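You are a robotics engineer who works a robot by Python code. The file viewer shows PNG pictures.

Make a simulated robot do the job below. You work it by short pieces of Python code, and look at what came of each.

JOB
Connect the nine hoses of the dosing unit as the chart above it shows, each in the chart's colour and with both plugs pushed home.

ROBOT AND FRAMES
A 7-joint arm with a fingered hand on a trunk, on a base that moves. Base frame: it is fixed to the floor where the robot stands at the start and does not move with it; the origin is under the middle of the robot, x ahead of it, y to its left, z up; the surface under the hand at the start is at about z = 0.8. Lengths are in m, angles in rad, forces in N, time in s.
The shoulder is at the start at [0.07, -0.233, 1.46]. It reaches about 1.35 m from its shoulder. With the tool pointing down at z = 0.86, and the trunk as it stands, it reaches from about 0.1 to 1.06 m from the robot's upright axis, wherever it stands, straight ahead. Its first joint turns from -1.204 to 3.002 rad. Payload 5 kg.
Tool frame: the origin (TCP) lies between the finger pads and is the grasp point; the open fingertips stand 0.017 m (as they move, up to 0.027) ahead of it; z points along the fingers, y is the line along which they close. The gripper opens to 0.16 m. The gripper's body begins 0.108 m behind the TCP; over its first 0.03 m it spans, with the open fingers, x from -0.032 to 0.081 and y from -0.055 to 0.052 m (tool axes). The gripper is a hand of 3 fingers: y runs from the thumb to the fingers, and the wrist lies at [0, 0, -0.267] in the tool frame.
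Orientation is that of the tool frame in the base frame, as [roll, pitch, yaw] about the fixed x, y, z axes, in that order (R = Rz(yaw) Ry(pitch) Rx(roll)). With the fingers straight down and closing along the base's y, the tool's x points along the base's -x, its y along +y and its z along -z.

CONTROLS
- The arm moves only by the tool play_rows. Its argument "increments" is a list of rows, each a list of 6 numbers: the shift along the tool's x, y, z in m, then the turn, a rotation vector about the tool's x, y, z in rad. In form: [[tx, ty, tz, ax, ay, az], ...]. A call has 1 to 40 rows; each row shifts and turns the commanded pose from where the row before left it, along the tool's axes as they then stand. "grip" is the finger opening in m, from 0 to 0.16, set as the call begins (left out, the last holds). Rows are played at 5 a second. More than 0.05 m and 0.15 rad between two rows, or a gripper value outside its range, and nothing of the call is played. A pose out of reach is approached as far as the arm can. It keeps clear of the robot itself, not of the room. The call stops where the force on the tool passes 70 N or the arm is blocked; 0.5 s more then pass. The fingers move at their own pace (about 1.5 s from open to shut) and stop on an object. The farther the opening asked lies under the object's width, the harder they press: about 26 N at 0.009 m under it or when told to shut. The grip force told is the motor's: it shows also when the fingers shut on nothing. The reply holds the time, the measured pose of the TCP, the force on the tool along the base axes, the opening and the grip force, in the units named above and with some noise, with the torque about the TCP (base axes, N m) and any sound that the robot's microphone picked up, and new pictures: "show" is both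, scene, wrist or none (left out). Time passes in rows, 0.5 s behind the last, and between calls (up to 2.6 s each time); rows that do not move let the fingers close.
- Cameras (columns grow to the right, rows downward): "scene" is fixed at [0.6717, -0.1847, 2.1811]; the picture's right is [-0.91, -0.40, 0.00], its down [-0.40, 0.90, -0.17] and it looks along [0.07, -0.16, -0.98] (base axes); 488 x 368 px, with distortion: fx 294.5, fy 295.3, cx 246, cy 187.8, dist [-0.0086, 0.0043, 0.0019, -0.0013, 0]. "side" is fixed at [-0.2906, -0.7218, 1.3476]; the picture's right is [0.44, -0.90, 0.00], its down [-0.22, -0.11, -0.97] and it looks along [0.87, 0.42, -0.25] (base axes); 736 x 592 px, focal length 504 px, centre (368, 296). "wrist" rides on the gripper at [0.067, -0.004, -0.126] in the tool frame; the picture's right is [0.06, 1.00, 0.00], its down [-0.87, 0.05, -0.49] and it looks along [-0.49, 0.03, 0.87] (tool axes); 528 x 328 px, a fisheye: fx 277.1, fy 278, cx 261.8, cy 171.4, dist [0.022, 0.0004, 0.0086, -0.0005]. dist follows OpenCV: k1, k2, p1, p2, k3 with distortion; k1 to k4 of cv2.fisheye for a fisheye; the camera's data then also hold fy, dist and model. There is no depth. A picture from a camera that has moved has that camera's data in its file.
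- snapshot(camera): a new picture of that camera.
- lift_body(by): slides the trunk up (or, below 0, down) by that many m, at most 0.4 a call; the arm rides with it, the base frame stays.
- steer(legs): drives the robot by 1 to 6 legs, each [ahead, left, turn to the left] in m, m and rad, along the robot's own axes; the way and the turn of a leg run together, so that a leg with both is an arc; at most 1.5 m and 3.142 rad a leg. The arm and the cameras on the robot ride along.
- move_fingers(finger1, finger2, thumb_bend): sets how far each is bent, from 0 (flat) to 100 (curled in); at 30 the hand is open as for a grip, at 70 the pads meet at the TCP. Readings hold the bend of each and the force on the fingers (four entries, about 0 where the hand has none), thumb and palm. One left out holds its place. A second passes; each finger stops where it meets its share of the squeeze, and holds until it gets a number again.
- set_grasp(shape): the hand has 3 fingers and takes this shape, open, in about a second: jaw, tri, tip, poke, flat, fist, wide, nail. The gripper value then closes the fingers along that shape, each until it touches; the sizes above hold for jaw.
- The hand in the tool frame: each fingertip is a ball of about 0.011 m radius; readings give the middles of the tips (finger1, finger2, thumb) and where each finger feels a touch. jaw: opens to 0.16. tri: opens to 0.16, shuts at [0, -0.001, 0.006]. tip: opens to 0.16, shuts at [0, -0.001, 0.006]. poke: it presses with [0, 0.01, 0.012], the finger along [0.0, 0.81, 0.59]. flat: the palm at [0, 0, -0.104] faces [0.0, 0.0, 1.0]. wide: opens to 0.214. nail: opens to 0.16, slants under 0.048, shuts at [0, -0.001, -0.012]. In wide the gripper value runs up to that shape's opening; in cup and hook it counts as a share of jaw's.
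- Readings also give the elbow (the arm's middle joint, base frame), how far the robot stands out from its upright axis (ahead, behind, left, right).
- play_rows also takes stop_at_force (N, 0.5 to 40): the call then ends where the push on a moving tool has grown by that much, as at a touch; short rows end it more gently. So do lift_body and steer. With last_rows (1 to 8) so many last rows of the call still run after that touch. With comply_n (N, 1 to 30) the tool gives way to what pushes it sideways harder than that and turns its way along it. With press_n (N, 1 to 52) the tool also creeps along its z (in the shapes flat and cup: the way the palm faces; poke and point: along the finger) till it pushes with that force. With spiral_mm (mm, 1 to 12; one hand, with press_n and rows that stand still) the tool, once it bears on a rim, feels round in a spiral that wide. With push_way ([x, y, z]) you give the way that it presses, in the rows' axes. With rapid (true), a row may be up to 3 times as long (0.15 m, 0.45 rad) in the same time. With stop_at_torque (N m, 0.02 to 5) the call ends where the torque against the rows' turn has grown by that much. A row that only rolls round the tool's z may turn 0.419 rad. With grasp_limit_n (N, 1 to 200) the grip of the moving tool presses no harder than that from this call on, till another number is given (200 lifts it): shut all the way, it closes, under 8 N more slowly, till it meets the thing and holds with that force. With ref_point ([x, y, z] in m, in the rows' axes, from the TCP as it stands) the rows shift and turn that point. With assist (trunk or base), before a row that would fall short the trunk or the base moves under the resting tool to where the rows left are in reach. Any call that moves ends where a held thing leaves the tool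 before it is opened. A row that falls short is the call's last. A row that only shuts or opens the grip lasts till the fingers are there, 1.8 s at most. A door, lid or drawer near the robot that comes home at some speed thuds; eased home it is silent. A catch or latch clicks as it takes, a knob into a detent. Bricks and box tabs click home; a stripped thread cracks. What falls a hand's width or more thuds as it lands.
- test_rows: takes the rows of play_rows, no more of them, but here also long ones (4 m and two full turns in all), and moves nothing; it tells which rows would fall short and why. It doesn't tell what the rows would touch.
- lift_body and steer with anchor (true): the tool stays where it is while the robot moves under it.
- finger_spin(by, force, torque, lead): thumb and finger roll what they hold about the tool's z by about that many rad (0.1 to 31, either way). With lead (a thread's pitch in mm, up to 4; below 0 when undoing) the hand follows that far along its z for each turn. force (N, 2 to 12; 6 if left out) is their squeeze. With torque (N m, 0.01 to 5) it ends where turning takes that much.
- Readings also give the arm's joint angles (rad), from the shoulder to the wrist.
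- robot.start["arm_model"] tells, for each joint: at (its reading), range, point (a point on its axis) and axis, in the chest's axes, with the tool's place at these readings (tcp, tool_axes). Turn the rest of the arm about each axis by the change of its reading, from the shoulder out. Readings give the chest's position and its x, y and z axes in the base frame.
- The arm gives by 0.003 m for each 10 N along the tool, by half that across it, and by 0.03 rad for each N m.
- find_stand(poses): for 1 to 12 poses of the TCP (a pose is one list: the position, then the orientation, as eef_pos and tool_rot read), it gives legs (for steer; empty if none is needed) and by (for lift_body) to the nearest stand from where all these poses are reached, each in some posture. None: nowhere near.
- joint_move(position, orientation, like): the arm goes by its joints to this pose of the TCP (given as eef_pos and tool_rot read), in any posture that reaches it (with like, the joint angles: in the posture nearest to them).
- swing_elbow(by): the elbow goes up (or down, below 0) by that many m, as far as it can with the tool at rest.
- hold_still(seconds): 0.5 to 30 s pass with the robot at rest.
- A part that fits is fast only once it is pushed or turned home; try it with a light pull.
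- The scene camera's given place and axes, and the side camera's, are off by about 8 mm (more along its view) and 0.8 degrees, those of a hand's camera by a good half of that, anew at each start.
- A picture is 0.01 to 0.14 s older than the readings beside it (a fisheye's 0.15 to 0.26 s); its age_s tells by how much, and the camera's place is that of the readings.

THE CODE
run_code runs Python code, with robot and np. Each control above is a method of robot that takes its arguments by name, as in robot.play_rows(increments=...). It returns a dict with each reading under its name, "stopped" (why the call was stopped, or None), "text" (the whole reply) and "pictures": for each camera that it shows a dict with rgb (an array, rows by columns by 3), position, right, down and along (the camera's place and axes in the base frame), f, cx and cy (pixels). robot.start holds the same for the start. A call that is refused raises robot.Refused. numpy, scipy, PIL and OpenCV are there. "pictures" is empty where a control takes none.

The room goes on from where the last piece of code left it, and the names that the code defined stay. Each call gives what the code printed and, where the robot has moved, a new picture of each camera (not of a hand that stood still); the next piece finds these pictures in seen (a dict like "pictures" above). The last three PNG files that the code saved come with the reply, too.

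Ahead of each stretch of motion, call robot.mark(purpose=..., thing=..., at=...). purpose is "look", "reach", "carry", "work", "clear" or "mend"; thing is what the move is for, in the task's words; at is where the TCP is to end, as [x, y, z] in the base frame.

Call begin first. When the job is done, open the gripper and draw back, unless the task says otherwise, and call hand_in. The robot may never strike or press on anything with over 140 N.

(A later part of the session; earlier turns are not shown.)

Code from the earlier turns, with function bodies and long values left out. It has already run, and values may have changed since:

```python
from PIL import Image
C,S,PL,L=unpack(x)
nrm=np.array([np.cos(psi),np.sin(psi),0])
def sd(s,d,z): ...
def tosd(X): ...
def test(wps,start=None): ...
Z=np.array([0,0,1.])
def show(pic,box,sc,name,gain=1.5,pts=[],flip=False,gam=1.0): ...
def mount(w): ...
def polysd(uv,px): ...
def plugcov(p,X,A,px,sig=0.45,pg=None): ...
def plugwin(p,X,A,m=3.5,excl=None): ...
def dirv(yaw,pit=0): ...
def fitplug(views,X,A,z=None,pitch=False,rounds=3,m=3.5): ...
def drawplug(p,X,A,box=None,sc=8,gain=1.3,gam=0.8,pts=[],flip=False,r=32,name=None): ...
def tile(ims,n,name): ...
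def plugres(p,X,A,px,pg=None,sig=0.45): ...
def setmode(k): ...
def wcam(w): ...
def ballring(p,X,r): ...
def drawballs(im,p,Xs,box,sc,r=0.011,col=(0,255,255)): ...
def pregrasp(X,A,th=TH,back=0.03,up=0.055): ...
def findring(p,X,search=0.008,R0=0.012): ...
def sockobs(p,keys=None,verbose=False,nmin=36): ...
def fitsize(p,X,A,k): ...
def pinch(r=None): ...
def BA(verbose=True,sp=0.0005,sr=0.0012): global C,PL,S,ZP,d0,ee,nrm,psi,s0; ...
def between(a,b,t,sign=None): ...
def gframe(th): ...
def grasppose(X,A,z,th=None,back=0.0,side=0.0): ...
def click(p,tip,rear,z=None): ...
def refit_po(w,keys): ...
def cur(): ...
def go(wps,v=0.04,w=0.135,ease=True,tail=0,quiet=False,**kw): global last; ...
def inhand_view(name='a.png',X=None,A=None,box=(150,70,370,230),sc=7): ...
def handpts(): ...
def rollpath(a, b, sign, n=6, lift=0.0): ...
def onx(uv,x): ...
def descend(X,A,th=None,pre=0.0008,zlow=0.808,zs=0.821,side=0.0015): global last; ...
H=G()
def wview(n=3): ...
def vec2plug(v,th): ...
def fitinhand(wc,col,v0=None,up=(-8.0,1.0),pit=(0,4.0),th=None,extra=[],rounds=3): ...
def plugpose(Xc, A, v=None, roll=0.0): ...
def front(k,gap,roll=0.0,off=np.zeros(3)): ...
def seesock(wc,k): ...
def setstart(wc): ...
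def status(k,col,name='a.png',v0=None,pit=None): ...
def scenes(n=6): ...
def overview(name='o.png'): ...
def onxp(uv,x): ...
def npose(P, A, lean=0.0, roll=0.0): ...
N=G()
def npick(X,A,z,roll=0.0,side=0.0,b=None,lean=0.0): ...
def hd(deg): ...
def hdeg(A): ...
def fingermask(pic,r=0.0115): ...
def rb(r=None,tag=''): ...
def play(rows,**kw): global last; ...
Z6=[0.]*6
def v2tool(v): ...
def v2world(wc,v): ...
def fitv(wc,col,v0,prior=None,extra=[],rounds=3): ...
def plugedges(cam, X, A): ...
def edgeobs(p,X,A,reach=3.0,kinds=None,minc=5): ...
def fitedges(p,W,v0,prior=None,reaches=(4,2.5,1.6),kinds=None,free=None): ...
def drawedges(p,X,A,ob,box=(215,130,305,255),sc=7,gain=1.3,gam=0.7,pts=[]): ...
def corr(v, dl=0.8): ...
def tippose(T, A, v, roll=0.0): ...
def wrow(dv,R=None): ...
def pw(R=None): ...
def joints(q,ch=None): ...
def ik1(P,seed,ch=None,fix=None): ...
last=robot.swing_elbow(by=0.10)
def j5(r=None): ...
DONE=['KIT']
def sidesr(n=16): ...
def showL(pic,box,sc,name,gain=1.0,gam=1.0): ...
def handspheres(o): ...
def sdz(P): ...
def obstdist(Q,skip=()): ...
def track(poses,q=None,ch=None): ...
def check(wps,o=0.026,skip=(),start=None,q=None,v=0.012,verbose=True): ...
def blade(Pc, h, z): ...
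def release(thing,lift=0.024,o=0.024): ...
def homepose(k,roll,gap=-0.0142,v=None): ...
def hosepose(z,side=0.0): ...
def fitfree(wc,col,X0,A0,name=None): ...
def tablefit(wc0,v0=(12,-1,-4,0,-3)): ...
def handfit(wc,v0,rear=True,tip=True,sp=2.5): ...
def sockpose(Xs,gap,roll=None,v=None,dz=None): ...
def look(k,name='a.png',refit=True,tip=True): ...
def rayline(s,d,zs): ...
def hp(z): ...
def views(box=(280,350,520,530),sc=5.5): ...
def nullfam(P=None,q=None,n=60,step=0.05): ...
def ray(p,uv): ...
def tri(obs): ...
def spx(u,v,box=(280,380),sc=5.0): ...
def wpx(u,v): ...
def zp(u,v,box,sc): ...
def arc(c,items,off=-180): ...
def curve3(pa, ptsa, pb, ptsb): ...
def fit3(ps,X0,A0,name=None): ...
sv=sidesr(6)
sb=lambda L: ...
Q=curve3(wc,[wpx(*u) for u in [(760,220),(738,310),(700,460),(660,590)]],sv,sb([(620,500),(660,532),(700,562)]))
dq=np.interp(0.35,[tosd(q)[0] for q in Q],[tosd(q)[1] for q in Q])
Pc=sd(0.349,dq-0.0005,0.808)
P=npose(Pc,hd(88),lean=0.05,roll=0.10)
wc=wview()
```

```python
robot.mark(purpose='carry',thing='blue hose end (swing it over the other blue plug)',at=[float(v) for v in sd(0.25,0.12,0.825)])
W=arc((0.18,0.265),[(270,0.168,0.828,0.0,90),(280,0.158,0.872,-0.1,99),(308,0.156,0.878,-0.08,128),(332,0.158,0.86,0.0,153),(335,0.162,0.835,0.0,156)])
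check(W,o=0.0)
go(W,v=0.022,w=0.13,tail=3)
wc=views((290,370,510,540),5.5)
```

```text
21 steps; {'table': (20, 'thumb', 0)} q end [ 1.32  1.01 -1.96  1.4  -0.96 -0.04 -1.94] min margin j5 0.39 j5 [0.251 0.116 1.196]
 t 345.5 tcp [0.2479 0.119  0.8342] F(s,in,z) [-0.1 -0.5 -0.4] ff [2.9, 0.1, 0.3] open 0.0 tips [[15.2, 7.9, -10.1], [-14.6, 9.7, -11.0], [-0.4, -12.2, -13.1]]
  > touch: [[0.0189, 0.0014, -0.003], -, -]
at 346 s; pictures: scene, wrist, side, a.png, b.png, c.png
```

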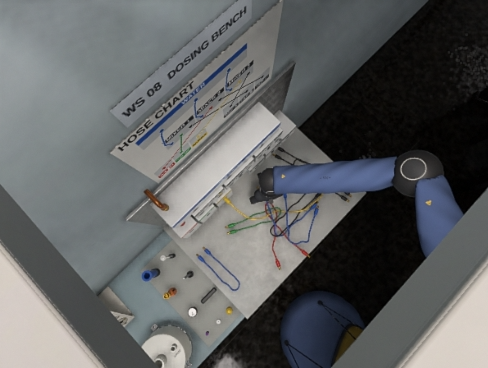

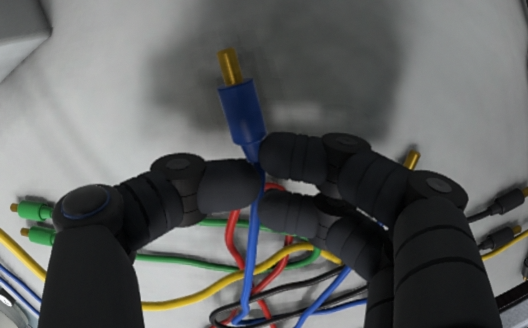

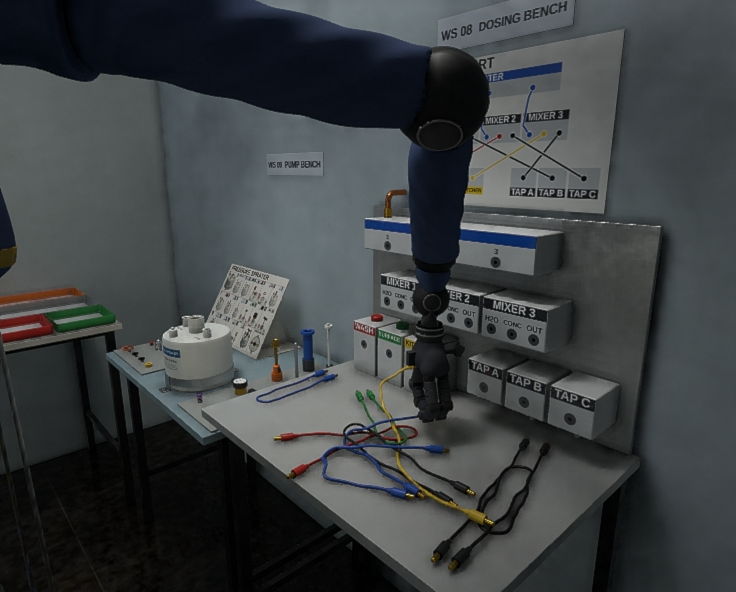

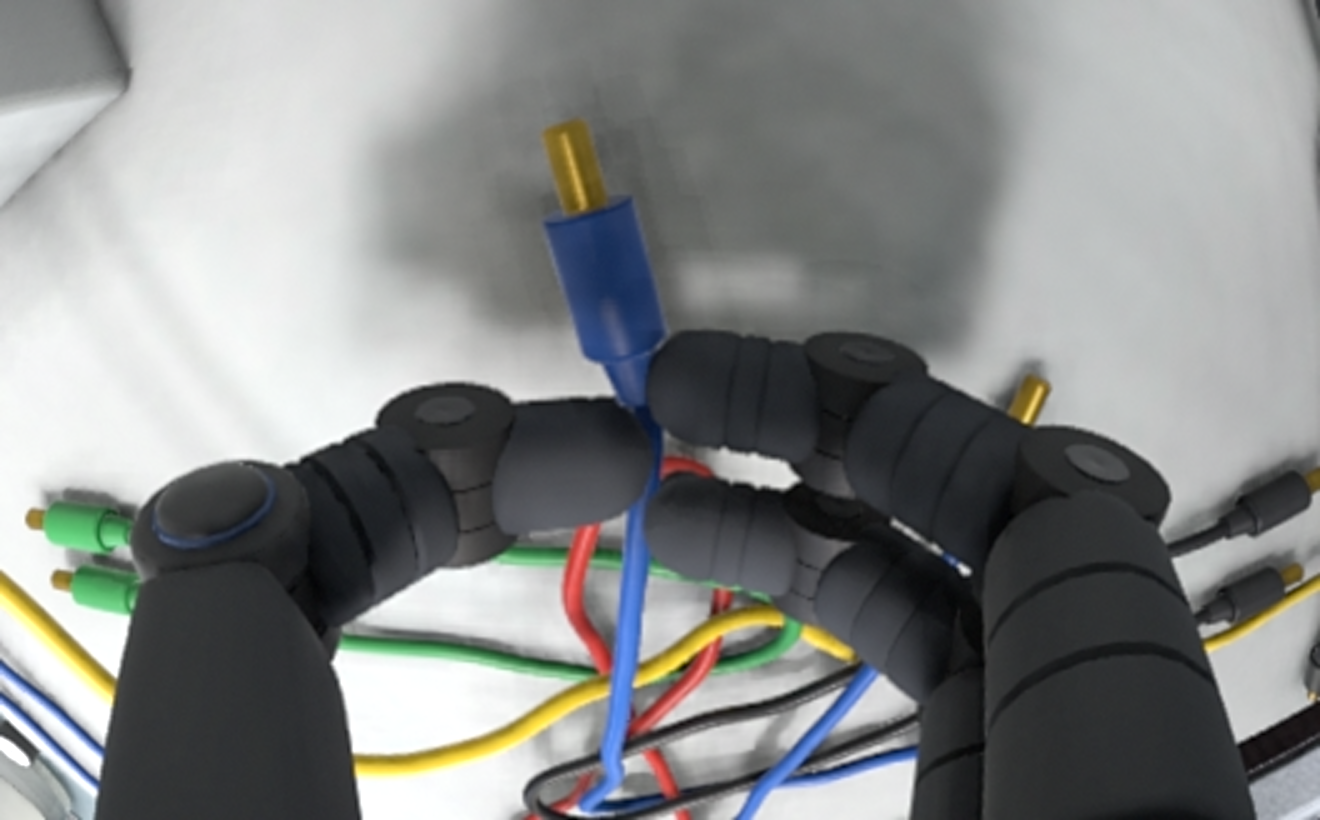

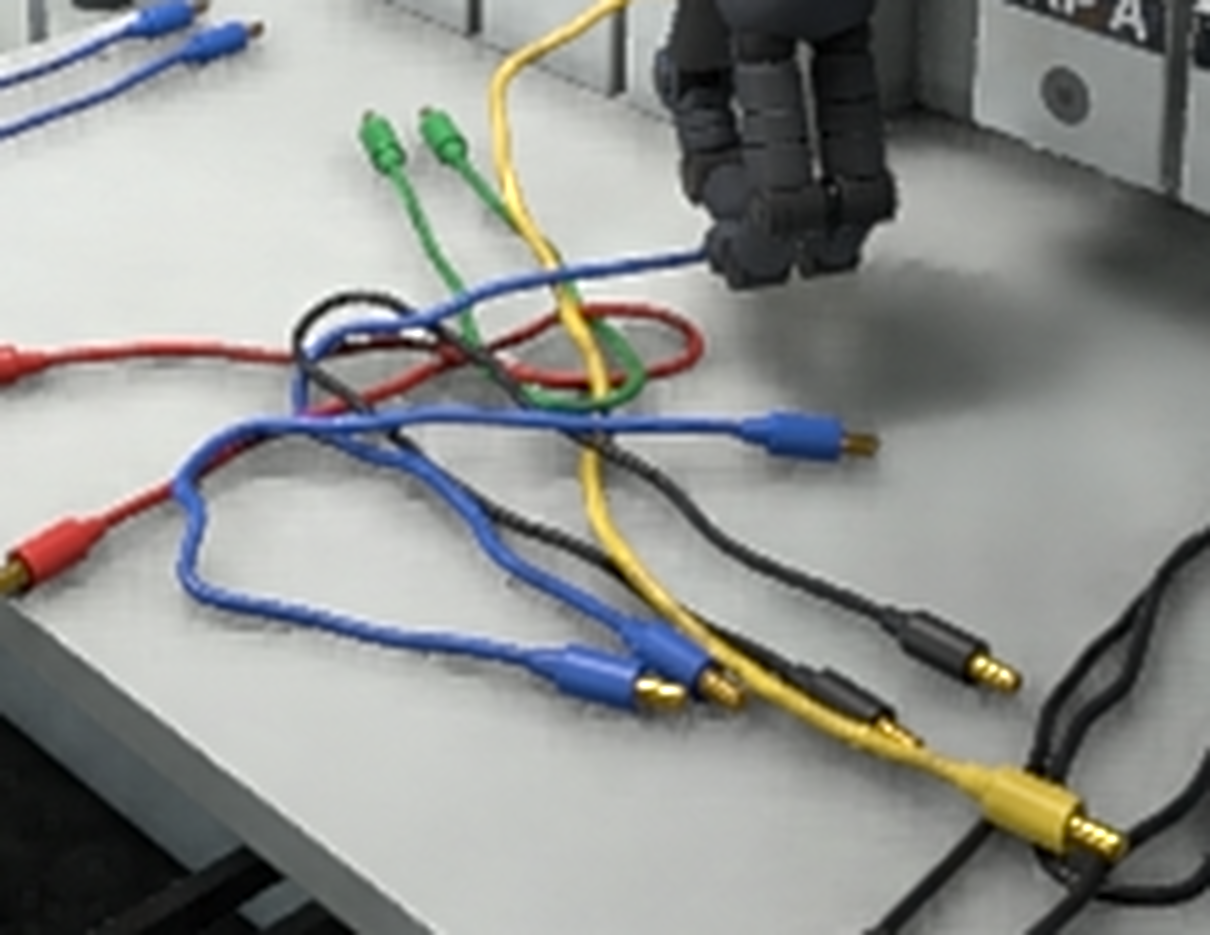

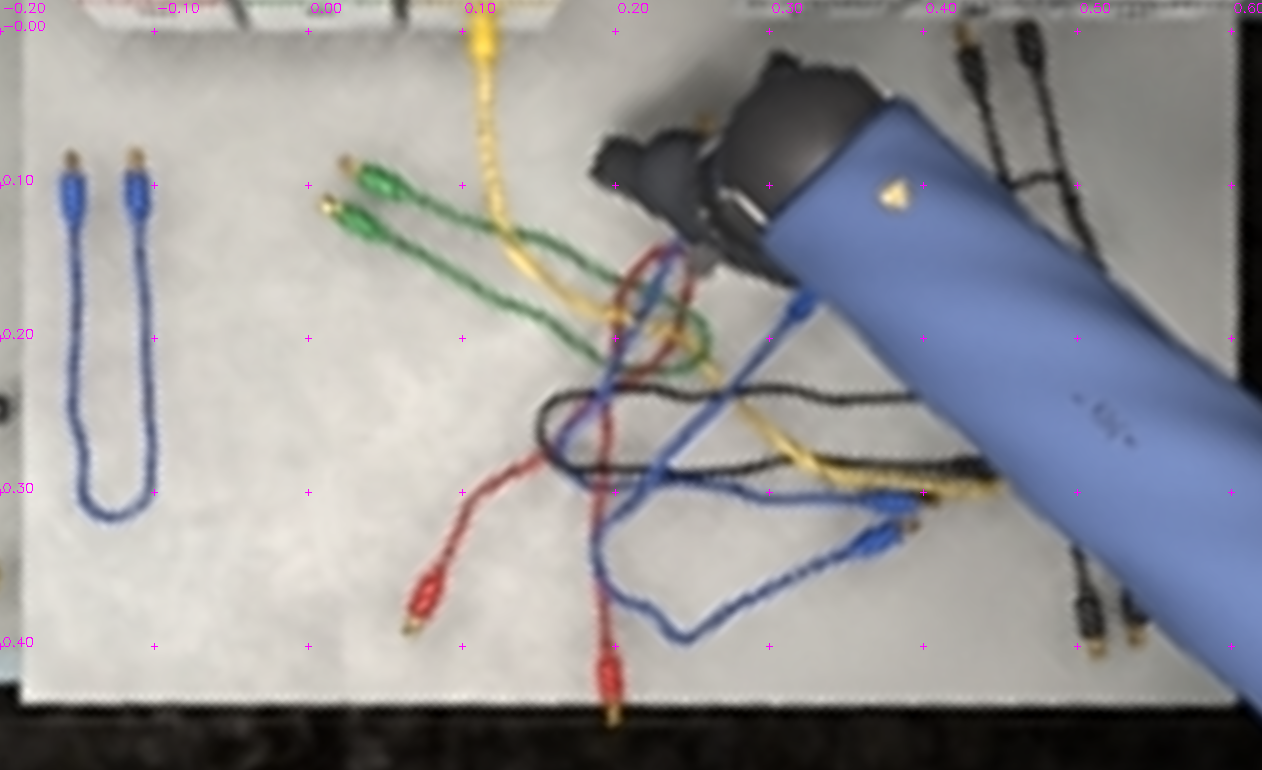

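```python
go([npose(sd(0.247,0.117,0.814),hd(156),lean=0.1)],v=0.01)
robot.mark(purpose='clear',thing='blue hose end',at=[float(v) for v in sd(0.25,0.125,0.85)])
play([Z6,Z6,wrow(Z*0.012),wrow(Z*0.024-nrm*0.006)],grip=0.024)
print('H.v',H.v,H.roll,H.dz,'N.v',N.v)
def clear_at(k,roll,done,o=0.024,v=np.array([11,-1,-3,0,-8.])):
    global DONE
    D0=DONE; DONE=done; c,r,nm=handspheres(o); out={}
    for gap in (0.007,-0.0142):
        P=sockpose(S[k],gap,roll,v,0.0); Q=sdz(P[0]+c@P[1].T)
        for kk,dv in obstdist(Q).items():
            dv=dv-r; j=dv.argmin()
            if kk not in out or dv[j]<out[kk][0]/1000: out[kk]=(round(dv[j]*1000),nm[j])
    DONE=D0; return {a:b for a,b in out.items() if b[0]<15}
for k,done,rs in [('M2C',['M2H','W2'],(0.17,0.26,0.35)),('M1O',['M2H','W2'],(-0.1,-0.17,-0.26)),('W2',['M2H'],(0,)),('M2O',['M2C','M3H'],(0,0.1)),('TA',['M3H','M2O','M3C'],(0,0.5)),('SURF',['M1O','KIT'],(0,-0.1))]:
    for r_ in rs: print(k,r_,clear_at(k,r_,done))
```

```text
t 346.8 tcp [0.2486 0.1163 0.8144] F(s,in,z) [-0.7 -0.2  0.3] ff [2.9, 0.0, 0.2] open 0.0 tips [[15.2, 7.9, -10.1], [-14.6, 9.7, -11.0], [-0.4, -12.2, -13.1]]
  > touch: [[0.0191, 0.001, -0.0028], -, -]
 t 349.0 tcp [0.2481 0.1241 0.8506] F(s,in,z) [-0.1  0.2  0.2] ff [0.0, 0.0, 0.0] open 0.0221 tips [[15.7, 21.7, -12.7], [-15.0, 22.5, -12.3], [-0.3, -24.2, -12.8]]
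H.v [13.132  -0.3552 -2.0927 -1.0509 -3.255 ] 0.0 0.0 N.v [12.5 -1.6 -2.6  1.  -9.4]
M2C 0.17 {'mixers': (-2, 'frontf'), 'water': (8, 'palm-135'), 'M2H': (4, 'rearf')}
M2C 0.26 {'mixers': (-2, 'frontf'), 'water': (8, 'palm-135'), 'M2H': (8, 'rearf')}
M2C 0.35 {'mixers': (-2, 'frontf'), 'water': (8, 'palm-135'), 'M2H': (12, 'rearf')}
M1O -0.1 {'mixers': (-2, 'frontf'), 'water': (8, 'palm-135'), 'M2H': (1, 'thumb')}
M1O -0.17 {'mixers': (-2, 'frontf'), 'water': (8, 'palm-135'), 'M2H': (4, 'thumb')}
M1O -0.26 {'mixers': (-2, 'frontf'), 'water': (8, 'palm-135'), 'M2H': (9, 'thumb')}
W2 0 {'water': (-2, 'frontf')}
M2O 0 {'mixers': (-2, 'frontf'), 'water': (8, 'palm-135'), 'M2C': (-5, 'rearf'), 'M3H': (-3, 'thumb')}
M2O 0.1 {'mixers': (-2, 'frontf'), 'water': (8, 'palm-135'), 'M2C': (0, 'rearf'), 'M3H': (-7, 'thumb')}
TA 0 {'taps': (-2, 'frontf'), 'mixers': (7, 'palm-135'), 'water': (14, 'palm-267'), 'M3H': (-27, 'palm-150'), 'M2O': (-6, 'palm-135'), 'M3C': (3, 'palm-135')}
TA 0.5 {'taps': (-3, 'frontf'), 'mixers': (7, 'palm-135'), 'M3H': (0, 'palm-135'), 'M3C': (-24, 'palm-150')}
SURF 0 {'tanks': (-3, 'frontf'), 'mixers': (7, 'palm-135')}
SURF -0.1 {'tanks': (-3, 'frontf'), 'mixers': (7, 'palm-135')}
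at 349 s; pictures: scene, wrist, side
```

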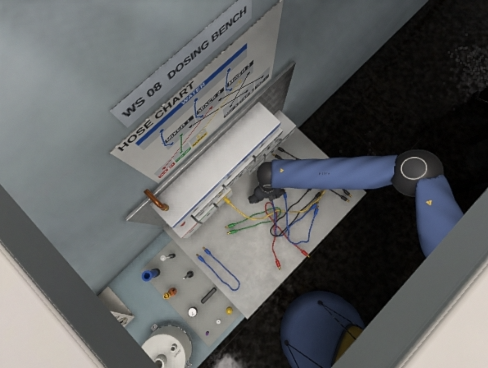

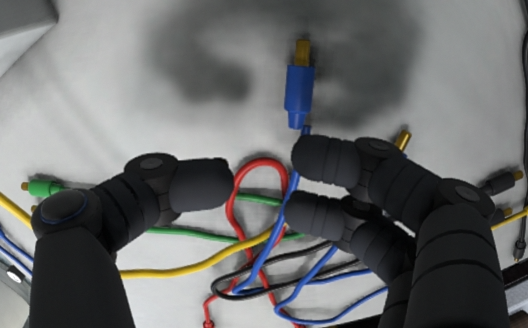

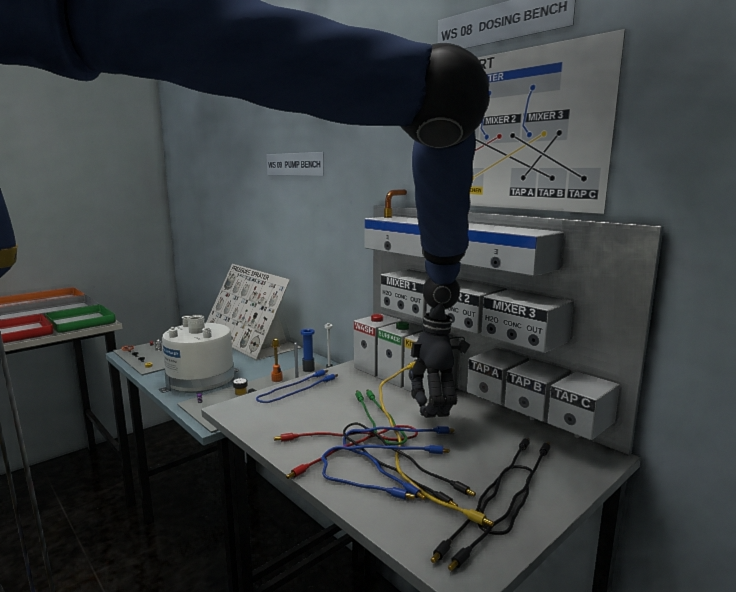

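```python
Xb=sd(0.324,0.175,ZP); Ab=hd(-40)
Ph=npick(Xb,Ab,0.84,b=0.012,lean=0.13)
W=[npose(sd(0.275,0.16,0.875),hd(105)),npose(sd(0.31,0.19,0.875),hd(10),lean=0.08),Ph]
q=check(W)
for k in ('M2H','W2'):
    P=sockpose(S[k],0.05,0.0,np.array([12,-1,-3,0,-8.]),0.0); print(k); check([npose(sd(0.3,0.25,1.1),hd(-20),lean=0.15),P],start=Ph,q=q)
check([npose(sd(0.3,0.28,1.1),hd(-20),lean=0.15),npose(sd(0.25,0.3,1.27),hd(-10),lean=0.3),npose(sd(0.0,0.25,1.27),hd(0),lean=0.3)],start=Ph,q=q)
robot.mark(purpose='reach',thing='blue hose plug',at=[float(v) for v in npick(Xb,Ab,0.8055,b=0.012)[0]])
go(W,v=0.03,w=0.14,tail=3,grip=0.026)
wc=views((290,370,510,540),5.5)
```

```text
35 steps; {} q end [ 1.04  1.19 -1.61  1.61 -1.02 -0.34  1.43] min margin j5 0.41 j5 [0.31  0.199 1.197]
M2H
43 steps; {} q end [ 1.29  1.05 -1.5   1.62 -1.32 -0.26  0.9 ] min margin j5 0.04 j5 [0.174 0.119 1.379]
W2
43 steps; {} q end [ 1.44  1.07 -1.41  1.69 -1.54 -0.17  0.97] min margin j5 -0.08 j5 [0.168 0.125 1.525]
60 steps; {} q end [ 1.55  0.9  -1.34  2.18 -1.77 -0.19  1.64] min margin j5 -0.31 j5 [-0.001  0.339  1.618]
 t 356.2 tcp [0.315  0.1829 0.8403] F(s,in,z) [-0.2  0.3 -0.2] ff [0.1, 0.0, 0.1] open 0.0251 tips [[14.4, 22.9, -11.9], [-14.9, 22.8, -11.6], [-0.4, -25.3, -12.9]]
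at 356 s; pictures: scene, wrist, side, a.png, b.png, c.png
```

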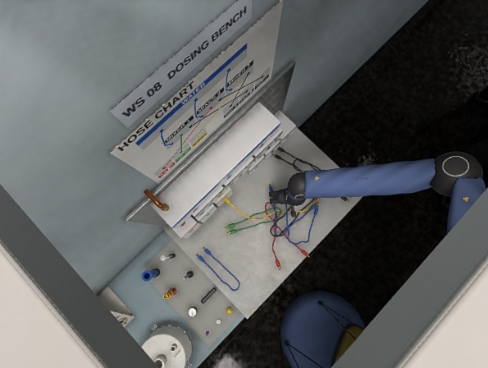

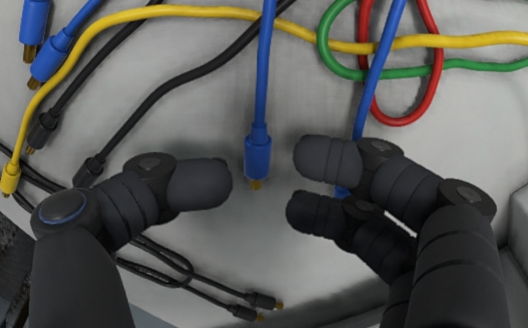

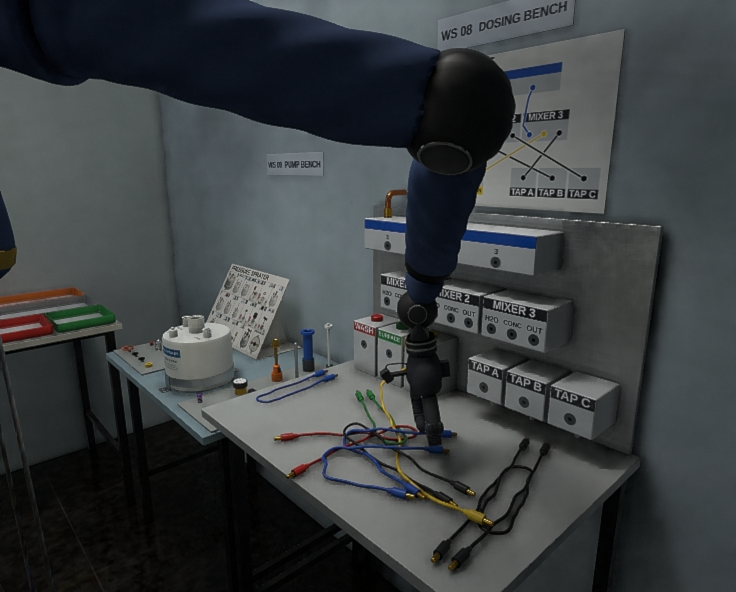

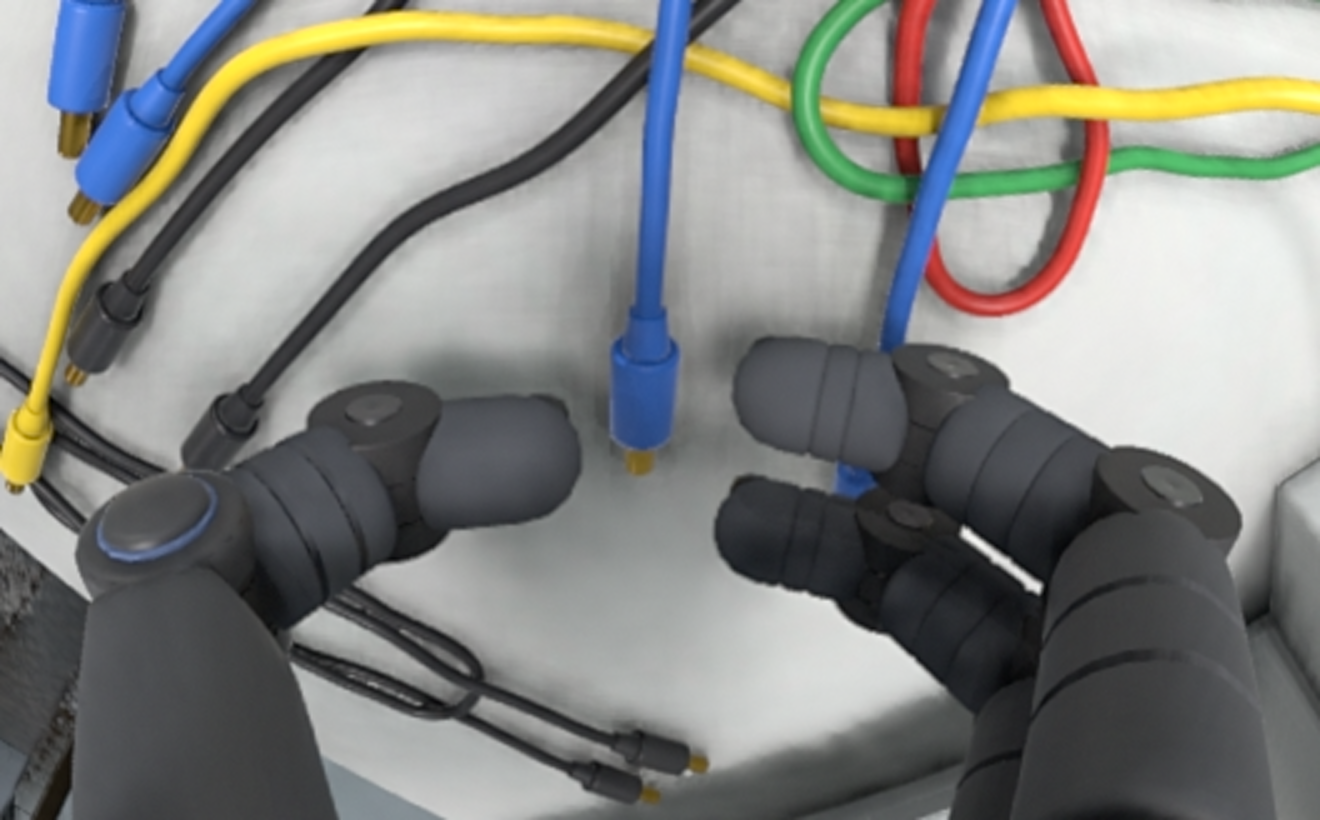

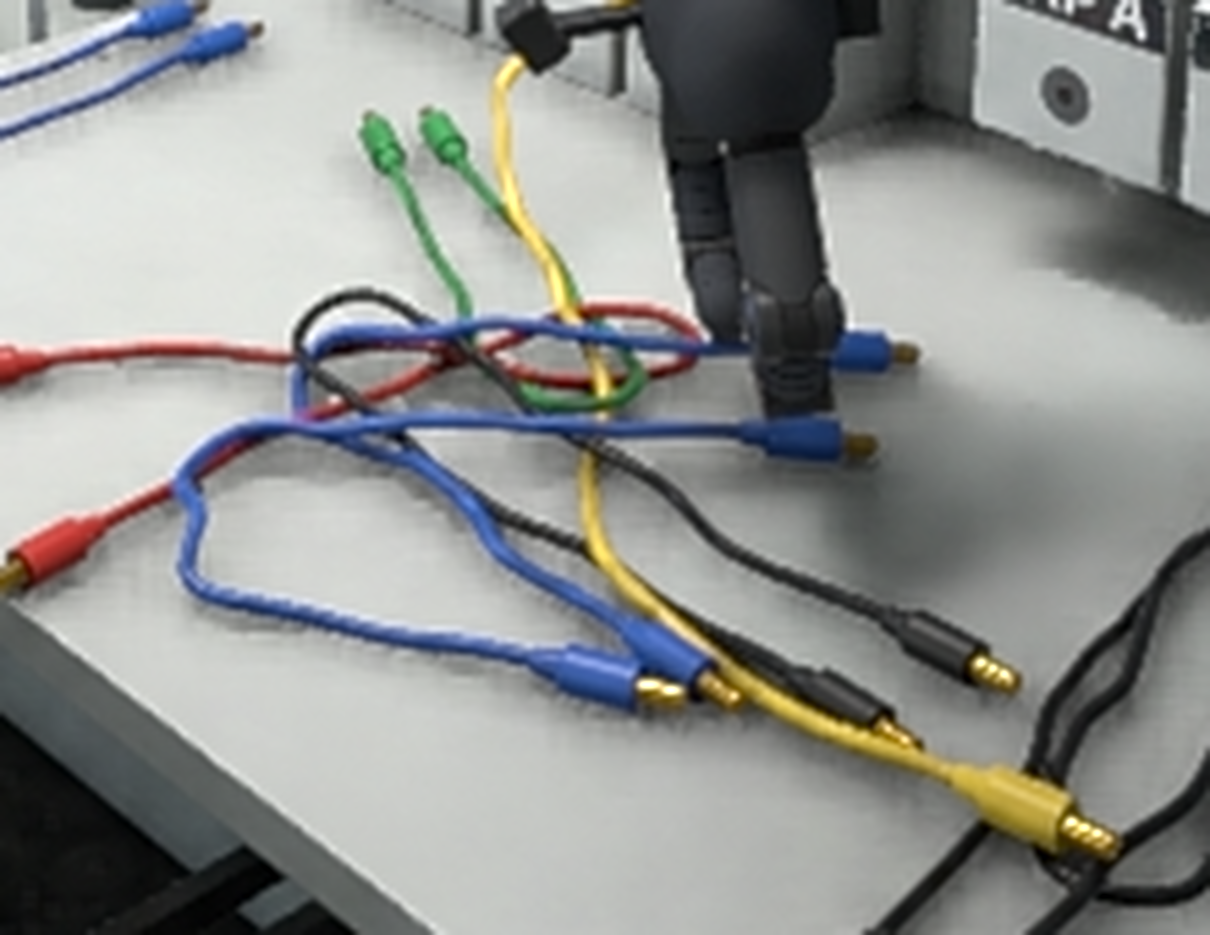

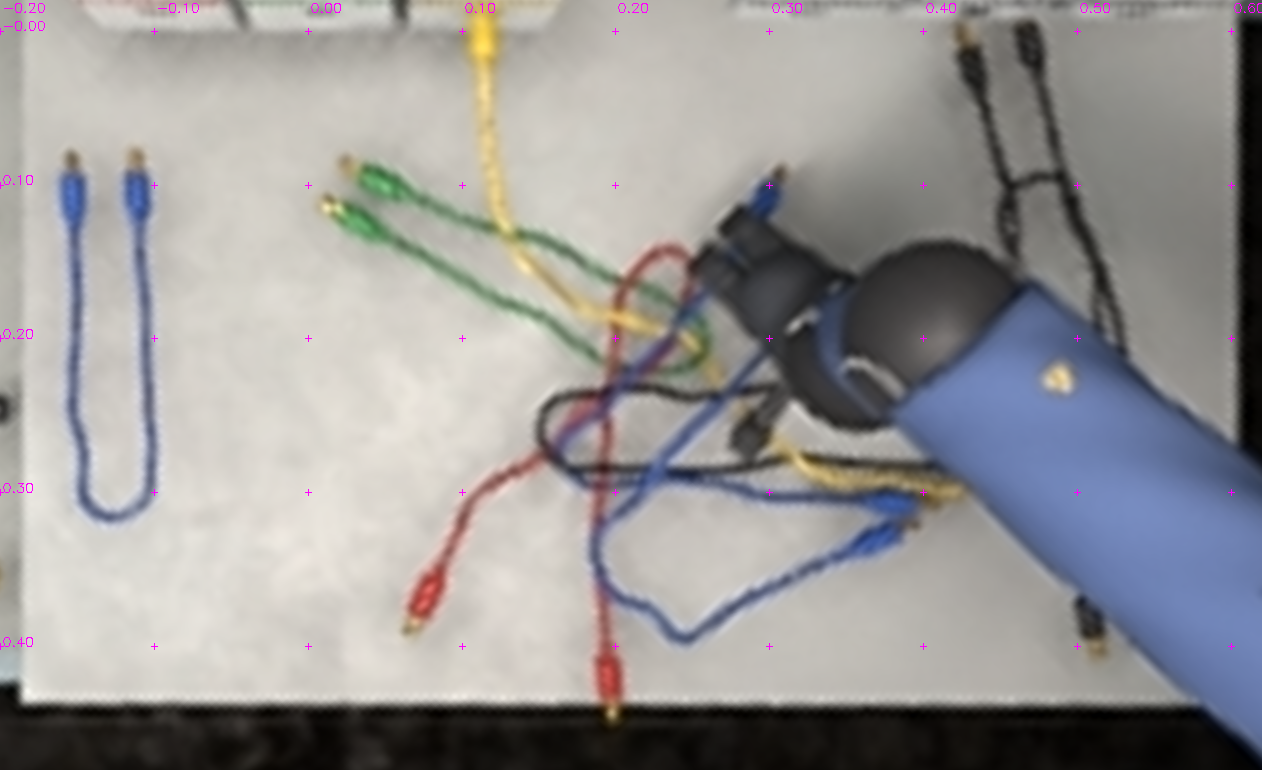

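```python
def locate(wc,col,tip,rear,sc=2.5,name='a.png'):
    X0,A0=click(wc,(tip[0]/sc-0.3,tip[1]/sc-0.3),(rear[0]/sc-0.3,rear[1]/sc-0.3)); return fitfree(wc,col,X0,A0,name)
def pinch2(X,A,lean=0.12,roll=0.0,z=0.8055,b=0.0115,side=0.0,name='b.png'):
    P=npick(X,A,z,roll=roll,side=side,b=b,lean=lean); H.roll=roll; H.dz=0.0
    r=go([P],v=0.012,tail=2,stop_at_force=5)
    if r['stopped']: print('STOPPED'); return None
    play([Z6]*2,grip=0.0,grasp_limit_n=5)
    for i in range(3):
        ff=np.array(last['finger forces'])
        if (ff>1.2).sum()>=3: break
        play([Z6]*2)
    wc0=wview(); u,ob=tablefit(wc0); H.v=u
    if name: Image.fromarray(drawedges(wc0,*v2world(wc0,u),ob,box=(185,110,335,260),sc=7,gain=1.6)).save(name)
    return wc0
X,A=locate(wc,'B',(638,472),(650,312))
setstart(wc); wc0=pinch2(X,A,lean=0.11)
```

```text
fit [0.3237 0.1745 0.8085] -40.6 pitch -3.8 vs area fit [-0.3  0.4  0. ] -0.7 res 0.31 63 in tool [-6.6 -0.9 31.9]
 t 358.6 tcp [0.3165 0.1854 0.8062] F(s,in,z) [-0.2  0.   0.4] ff [0.0, 0.0, 0.0] open 0.0251 tips [[14.4, 22.9, -11.9], [-14.9, 22.8, -11.6], [-0.4, -25.3, -12.9]]
 t 360.4 tcp [0.3151 0.1844 0.8067] F(s,in,z) [-0.2  0.4  0.9] ff [0.5, 0.1, 1.3] open 0.0061 tips [[15.5, 6.7, -11.4], [-14.4, 14.6, -11.4], [0.1, -20.0, -13.0]]
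  > touch: [[0.011, -0.0012, -0.008], -, [-0.0017, -0.0108, -0.0064]]
 t 361.3 tcp [0.3152 0.1845 0.8069] F(s,in,z) [0.1 0.2 2. ] ff [1.4, 2.9, 5.8] open 0.0046 tips [[15.5, 6.7, -11.4], [-15.5, 14.8, -10.5], [-0.2, -17.4, -12.9]]
  > touch: [[0.0105, -0.0002, -0.0083], [-0.0208, 0.008, -0.0003], [-0.0018, -0.0101, -0.0051]]
on bench v [11.5  0.4 -1.1  4.9 -7.6] world pitch -1.6 res 0.3 38
at 361 s; pictures: scene, wrist, side, a.png, b.png
```

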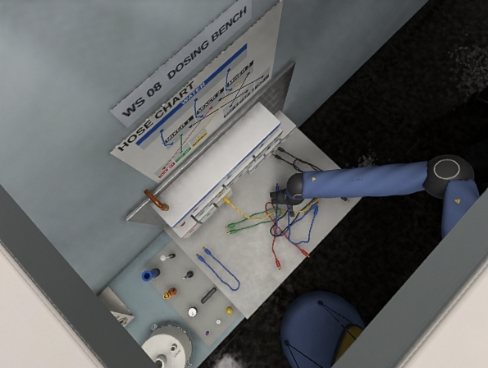

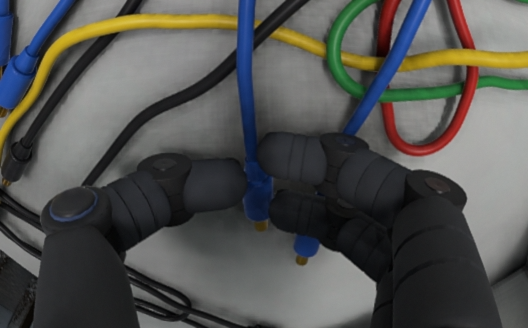

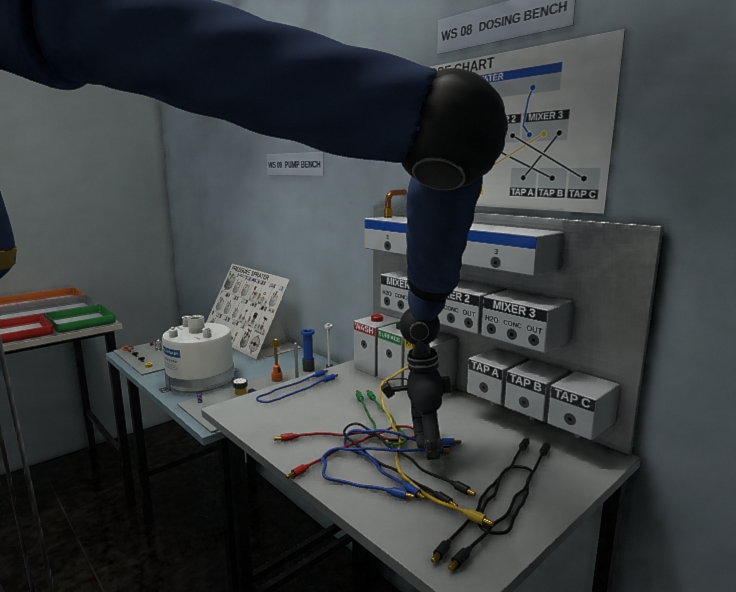

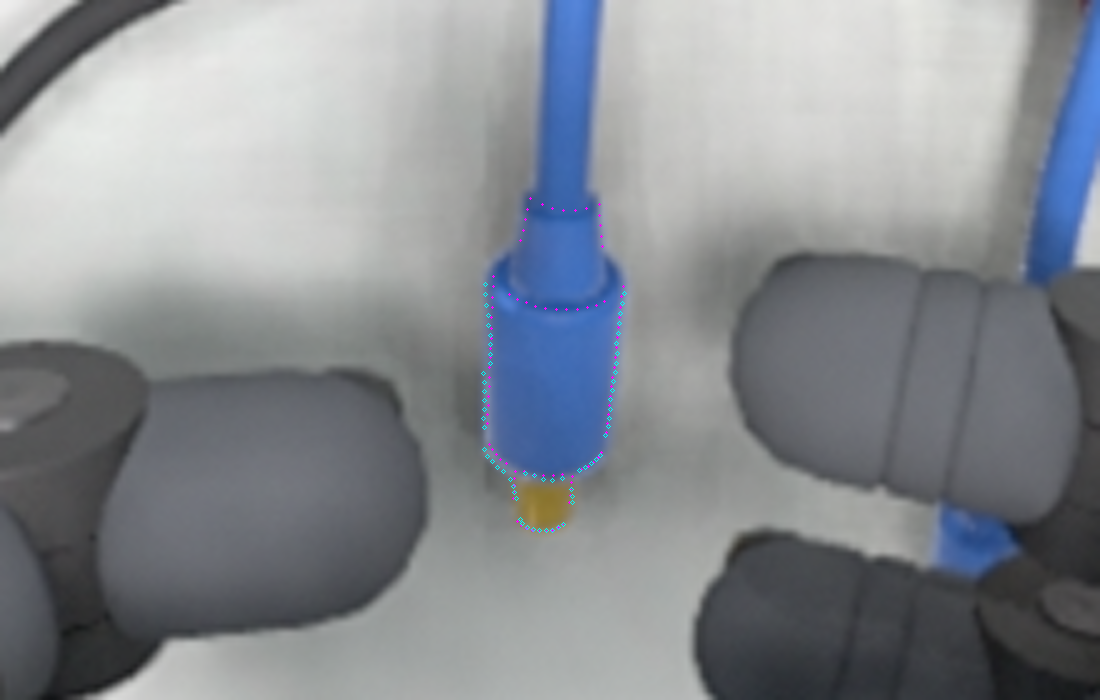

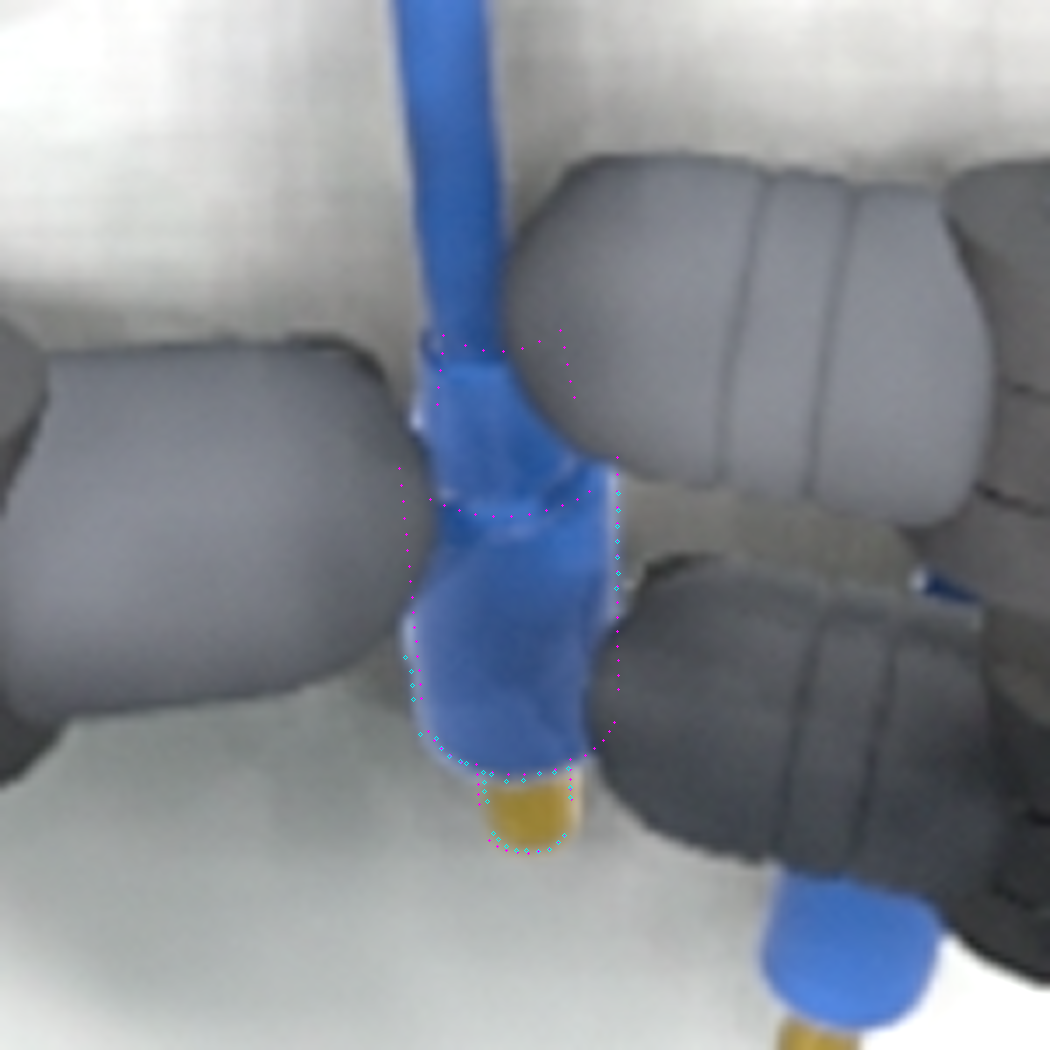

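```python
def liftplug(thing,at,g=14,name='a.png'):
    robot.mark(purpose='carry',thing=thing,at=[float(v) for v in at])
    play([wrow(Z*0.004),wrow(Z*0.008),wrow(Z*0.008),wrow(Z*0.008)])
    play([wrow(Z*0.008),wrow(Z*0.008),wrow(Z*0.004),Z6,Z6,Z6],grip=0.0,grasp_limit_n=g)
    wc=wview(); v,ob=handfit(wc,H.v); H.v=v
    Image.fromarray(drawedges(wc,*v2world(wc,v),ob,box=(185,110,335,260),sc=7,gain=1.6)).save(name); return wc
wc=liftplug('blue hose to MIXER 2 H2O',S['M2H']-nrm*0.026)
```

```text
t 362.5 tcp [0.3148 0.1853 0.8336] F(s,in,z) [1.1 0.5 0.6] ff [1.5, 2.4, 5.7] open 0.0045 tips [[15.5, 6.7, -11.4], [-14.5, 13.6, -10.8], [-0.2, -17.4, -12.9]]
  > touch: [[0.0103, 0.0, -0.0082], [-0.0209, 0.0069, -0.0013], [-0.0023, -0.0105, -0.0048]]
 t 363.8 tcp [0.3158 0.1845 0.8528] F(s,in,z) [-0.1 -0.2 -0.5] ff [2.5, 4.4, 10.0] open 0.0033 tips [[15.5, 6.7, -11.4], [-14.8, 13.4, -12.1], [1.0, -16.9, -13.1]]
  > touch: [[0.0097, 0.001, -0.0075], [-0.0207, 0.007, -0.0025], [-0.0025, -0.01, -0.004]]
in hand v [ 11.5  -0.2  -0.8   4.1 -11.8] res {0: 0.21, 1: 0.29, 2: -0.03, 3: -0.07, 4: -0.27, 5: -0.08}
at 364 s; pictures: scene, wrist, side, a.png
```

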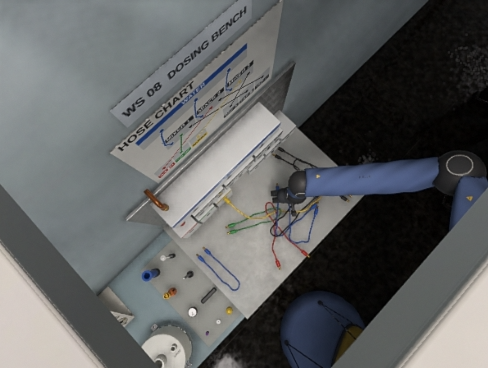

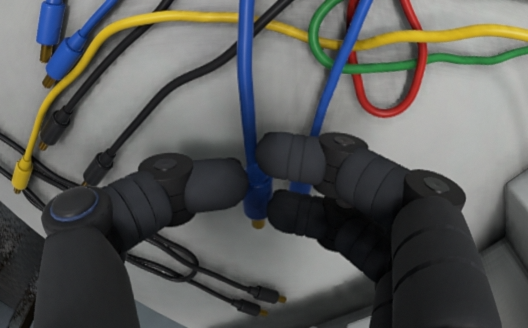

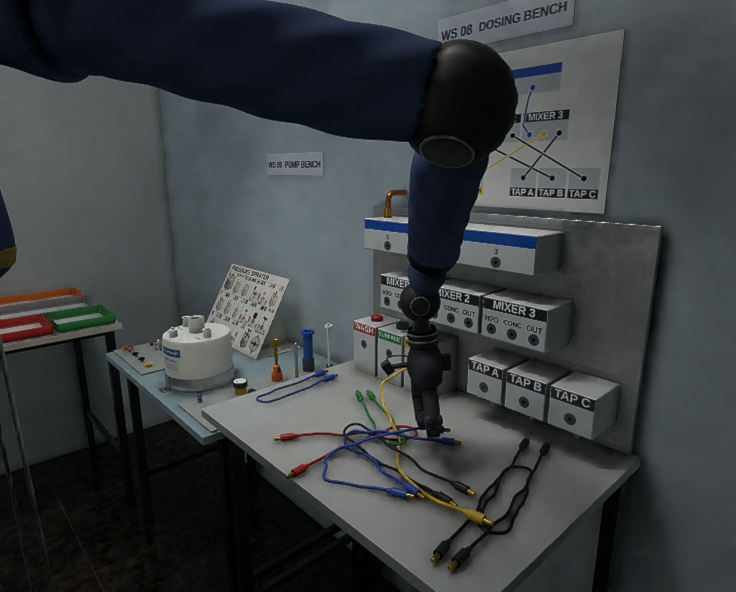

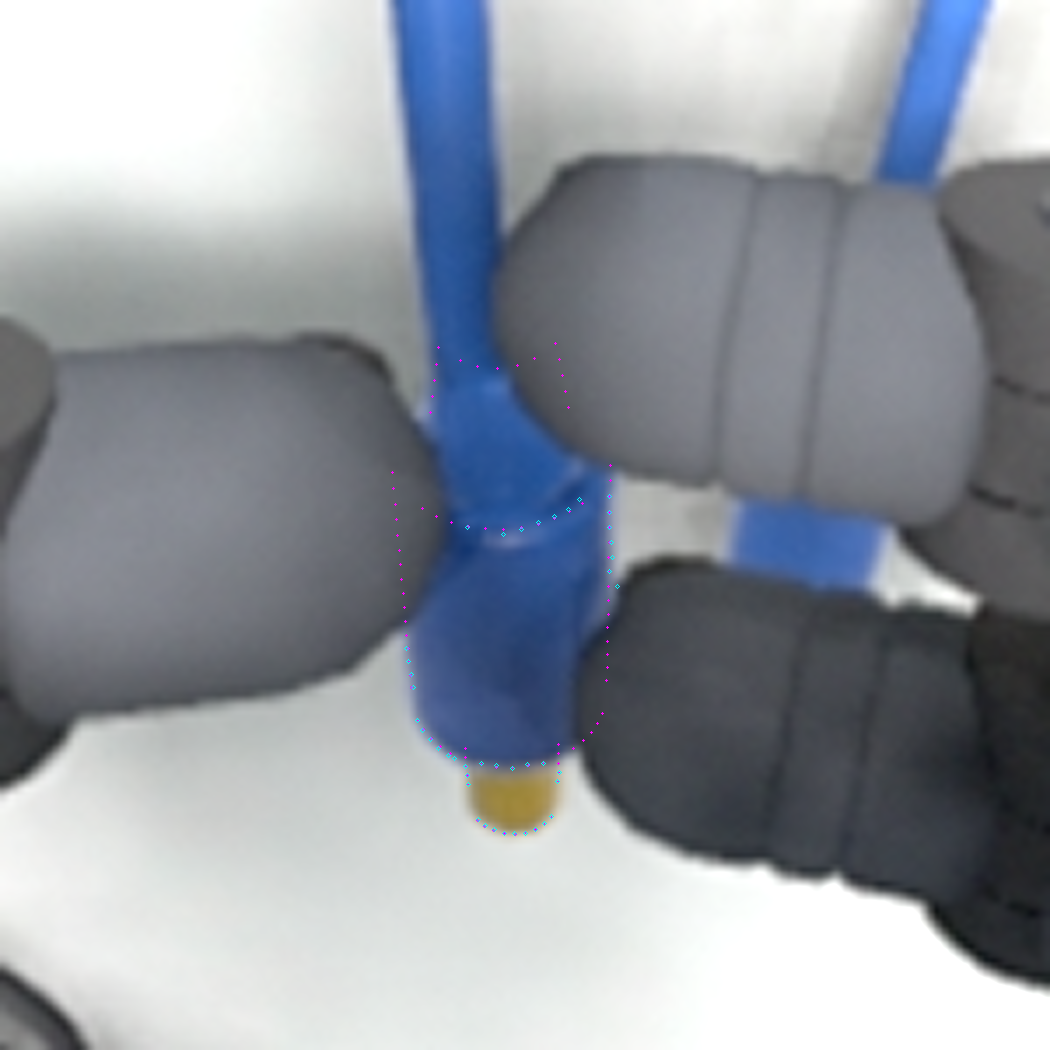

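```python
for ln,z in ((0.5,1.22),(0.7,1.22),(0.7,1.26)):
    W=[npose(sd(0.295,0.215,0.97),hd(-38),lean=0.35),npose(sd(0.27,0.28,1.12),hd(-30),lean=ln*0.9),npose(sd(0.25,0.29,z),hd(-25),lean=ln),npose(sd(0.02,0.26,z),hd(-25),lean=ln)]
    check(W,o=0.005); r=test(W)
```

```text
53 steps; {} q end [ 1.53  0.78 -1.5   2.24 -1.96 -0.38  2.33] min margin j5 -0.50 j5 [-0.064  0.384  1.543]
every row is in reach
fingertips at the last pose, as now bent (base frame): [[0.61, -0.106, 1.222], [0.633, -0.12, 1.238], [0.601, -0.131, 1.231]]
53 steps; {} q end [ 1.51  0.69 -1.59  2.29 -2.14 -0.5   2.59] min margin j5 -0.68 j5 [-0.102  0.431  1.503]
would fall short: row 3 (row 3: joint 3, 5 at its end (1 is at the shoulder); short by 0.035 m and 0.035 rad; another posture of the arm reaches the last pose; with assist the robot looks for a place from which the rows are in reach)
fingertips at the last pose, as now bent (base frame): [[0.61, -0.106, 1.218], [0.63, -0.117, 1.239], [0.6, -0.13, 1.23]]
56 steps; {} q end [ 1.57  0.69 -1.55  2.31 -2.15 -0.42  2.55] min margin j5 -0.69 j5 [-0.098  0.437  1.544]
would fall short: row 3 (row 3: joint 3, 5 at its end (1 is at the shoulder); short by 0.071 m and 0.052 rad; another posture of the arm reaches the last pose; with assist the robot looks for a place from which the rows are in reach)
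fingertips at the last pose, as now bent (base frame): [[0.61, -0.106, 1.258], [0.63, -0.117, 1.279], [0.6, -0.13, 1.27]]
at 364 s; pictures: scene, wrist, side
```

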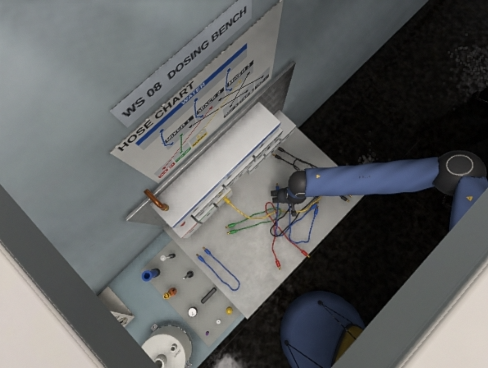

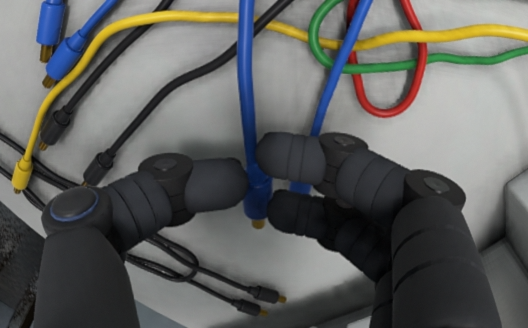

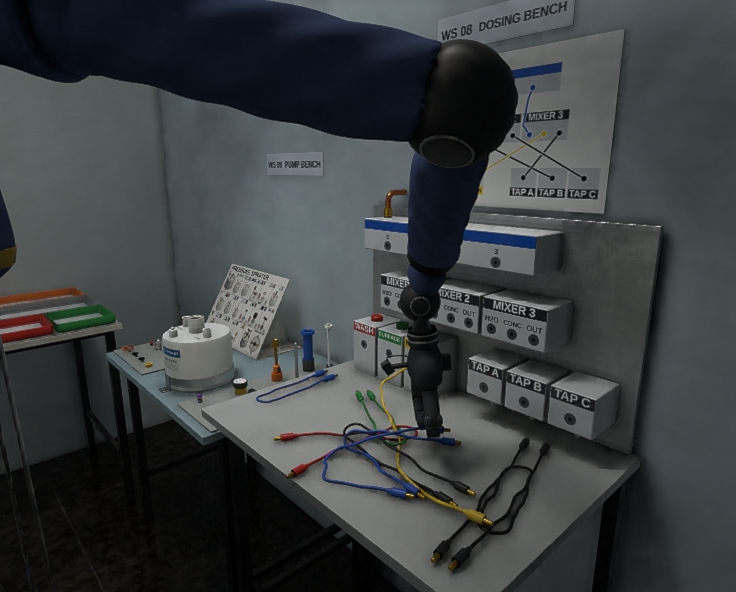

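```python
W=[npose(sd(0.295,0.215,0.97),hd(-34),lean=0.3),npose(sd(0.275,0.275,1.12),hd(-12),lean=0.42),npose(sd(0.25,0.28,1.235),hd(5),lean=0.45)]
check(W,o=0.005); r=test(W)
go(W,v=0.03,w=0.12,tail=3)
wc=wview(); v,ob=handfit(wc,H.v); sv=sidesr(3); showL(sv,(220,170,520,540),3,'b.png',1.5,0.85)
```

```text
34 steps; {} q end [ 1.46  1.53 -1.36  2.39 -1.45 -0.35  1.12] min margin j5 0.02 j5 [0.275 0.407 1.568]
every row is in reach
fingertips at the last pose, as now bent (base frame): [[0.499, -0.319, 1.238], [0.526, -0.32, 1.252], [0.504, -0.345, 1.247]]
 t 368.5 tcp [0.2467 0.2824 1.2342] F(s,in,z) [0.  0.1 0. ] ff [2.4, 5.3, 10.9] open 0.001 tips [[15.5, 6.7, -11.4], [-15.0, 13.0, -11.2], [0.1, -17.2, -12.2]]
  > touch: [[0.0089, 0.0007, -0.0074], [-0.0147, 0.0058, -0.0004], [-0.0024, -0.0085, -0.0024]]
in hand v [ 11.5  -0.1  -1.    3.1 -15.3] res {0: 0.05, 1: 0.28, 2: 0.01, 3: -0.03, 4: -0.37, 5: -0.05, 7: -0.64}
at 373 s; pictures: scene, wrist, side, b.png
```

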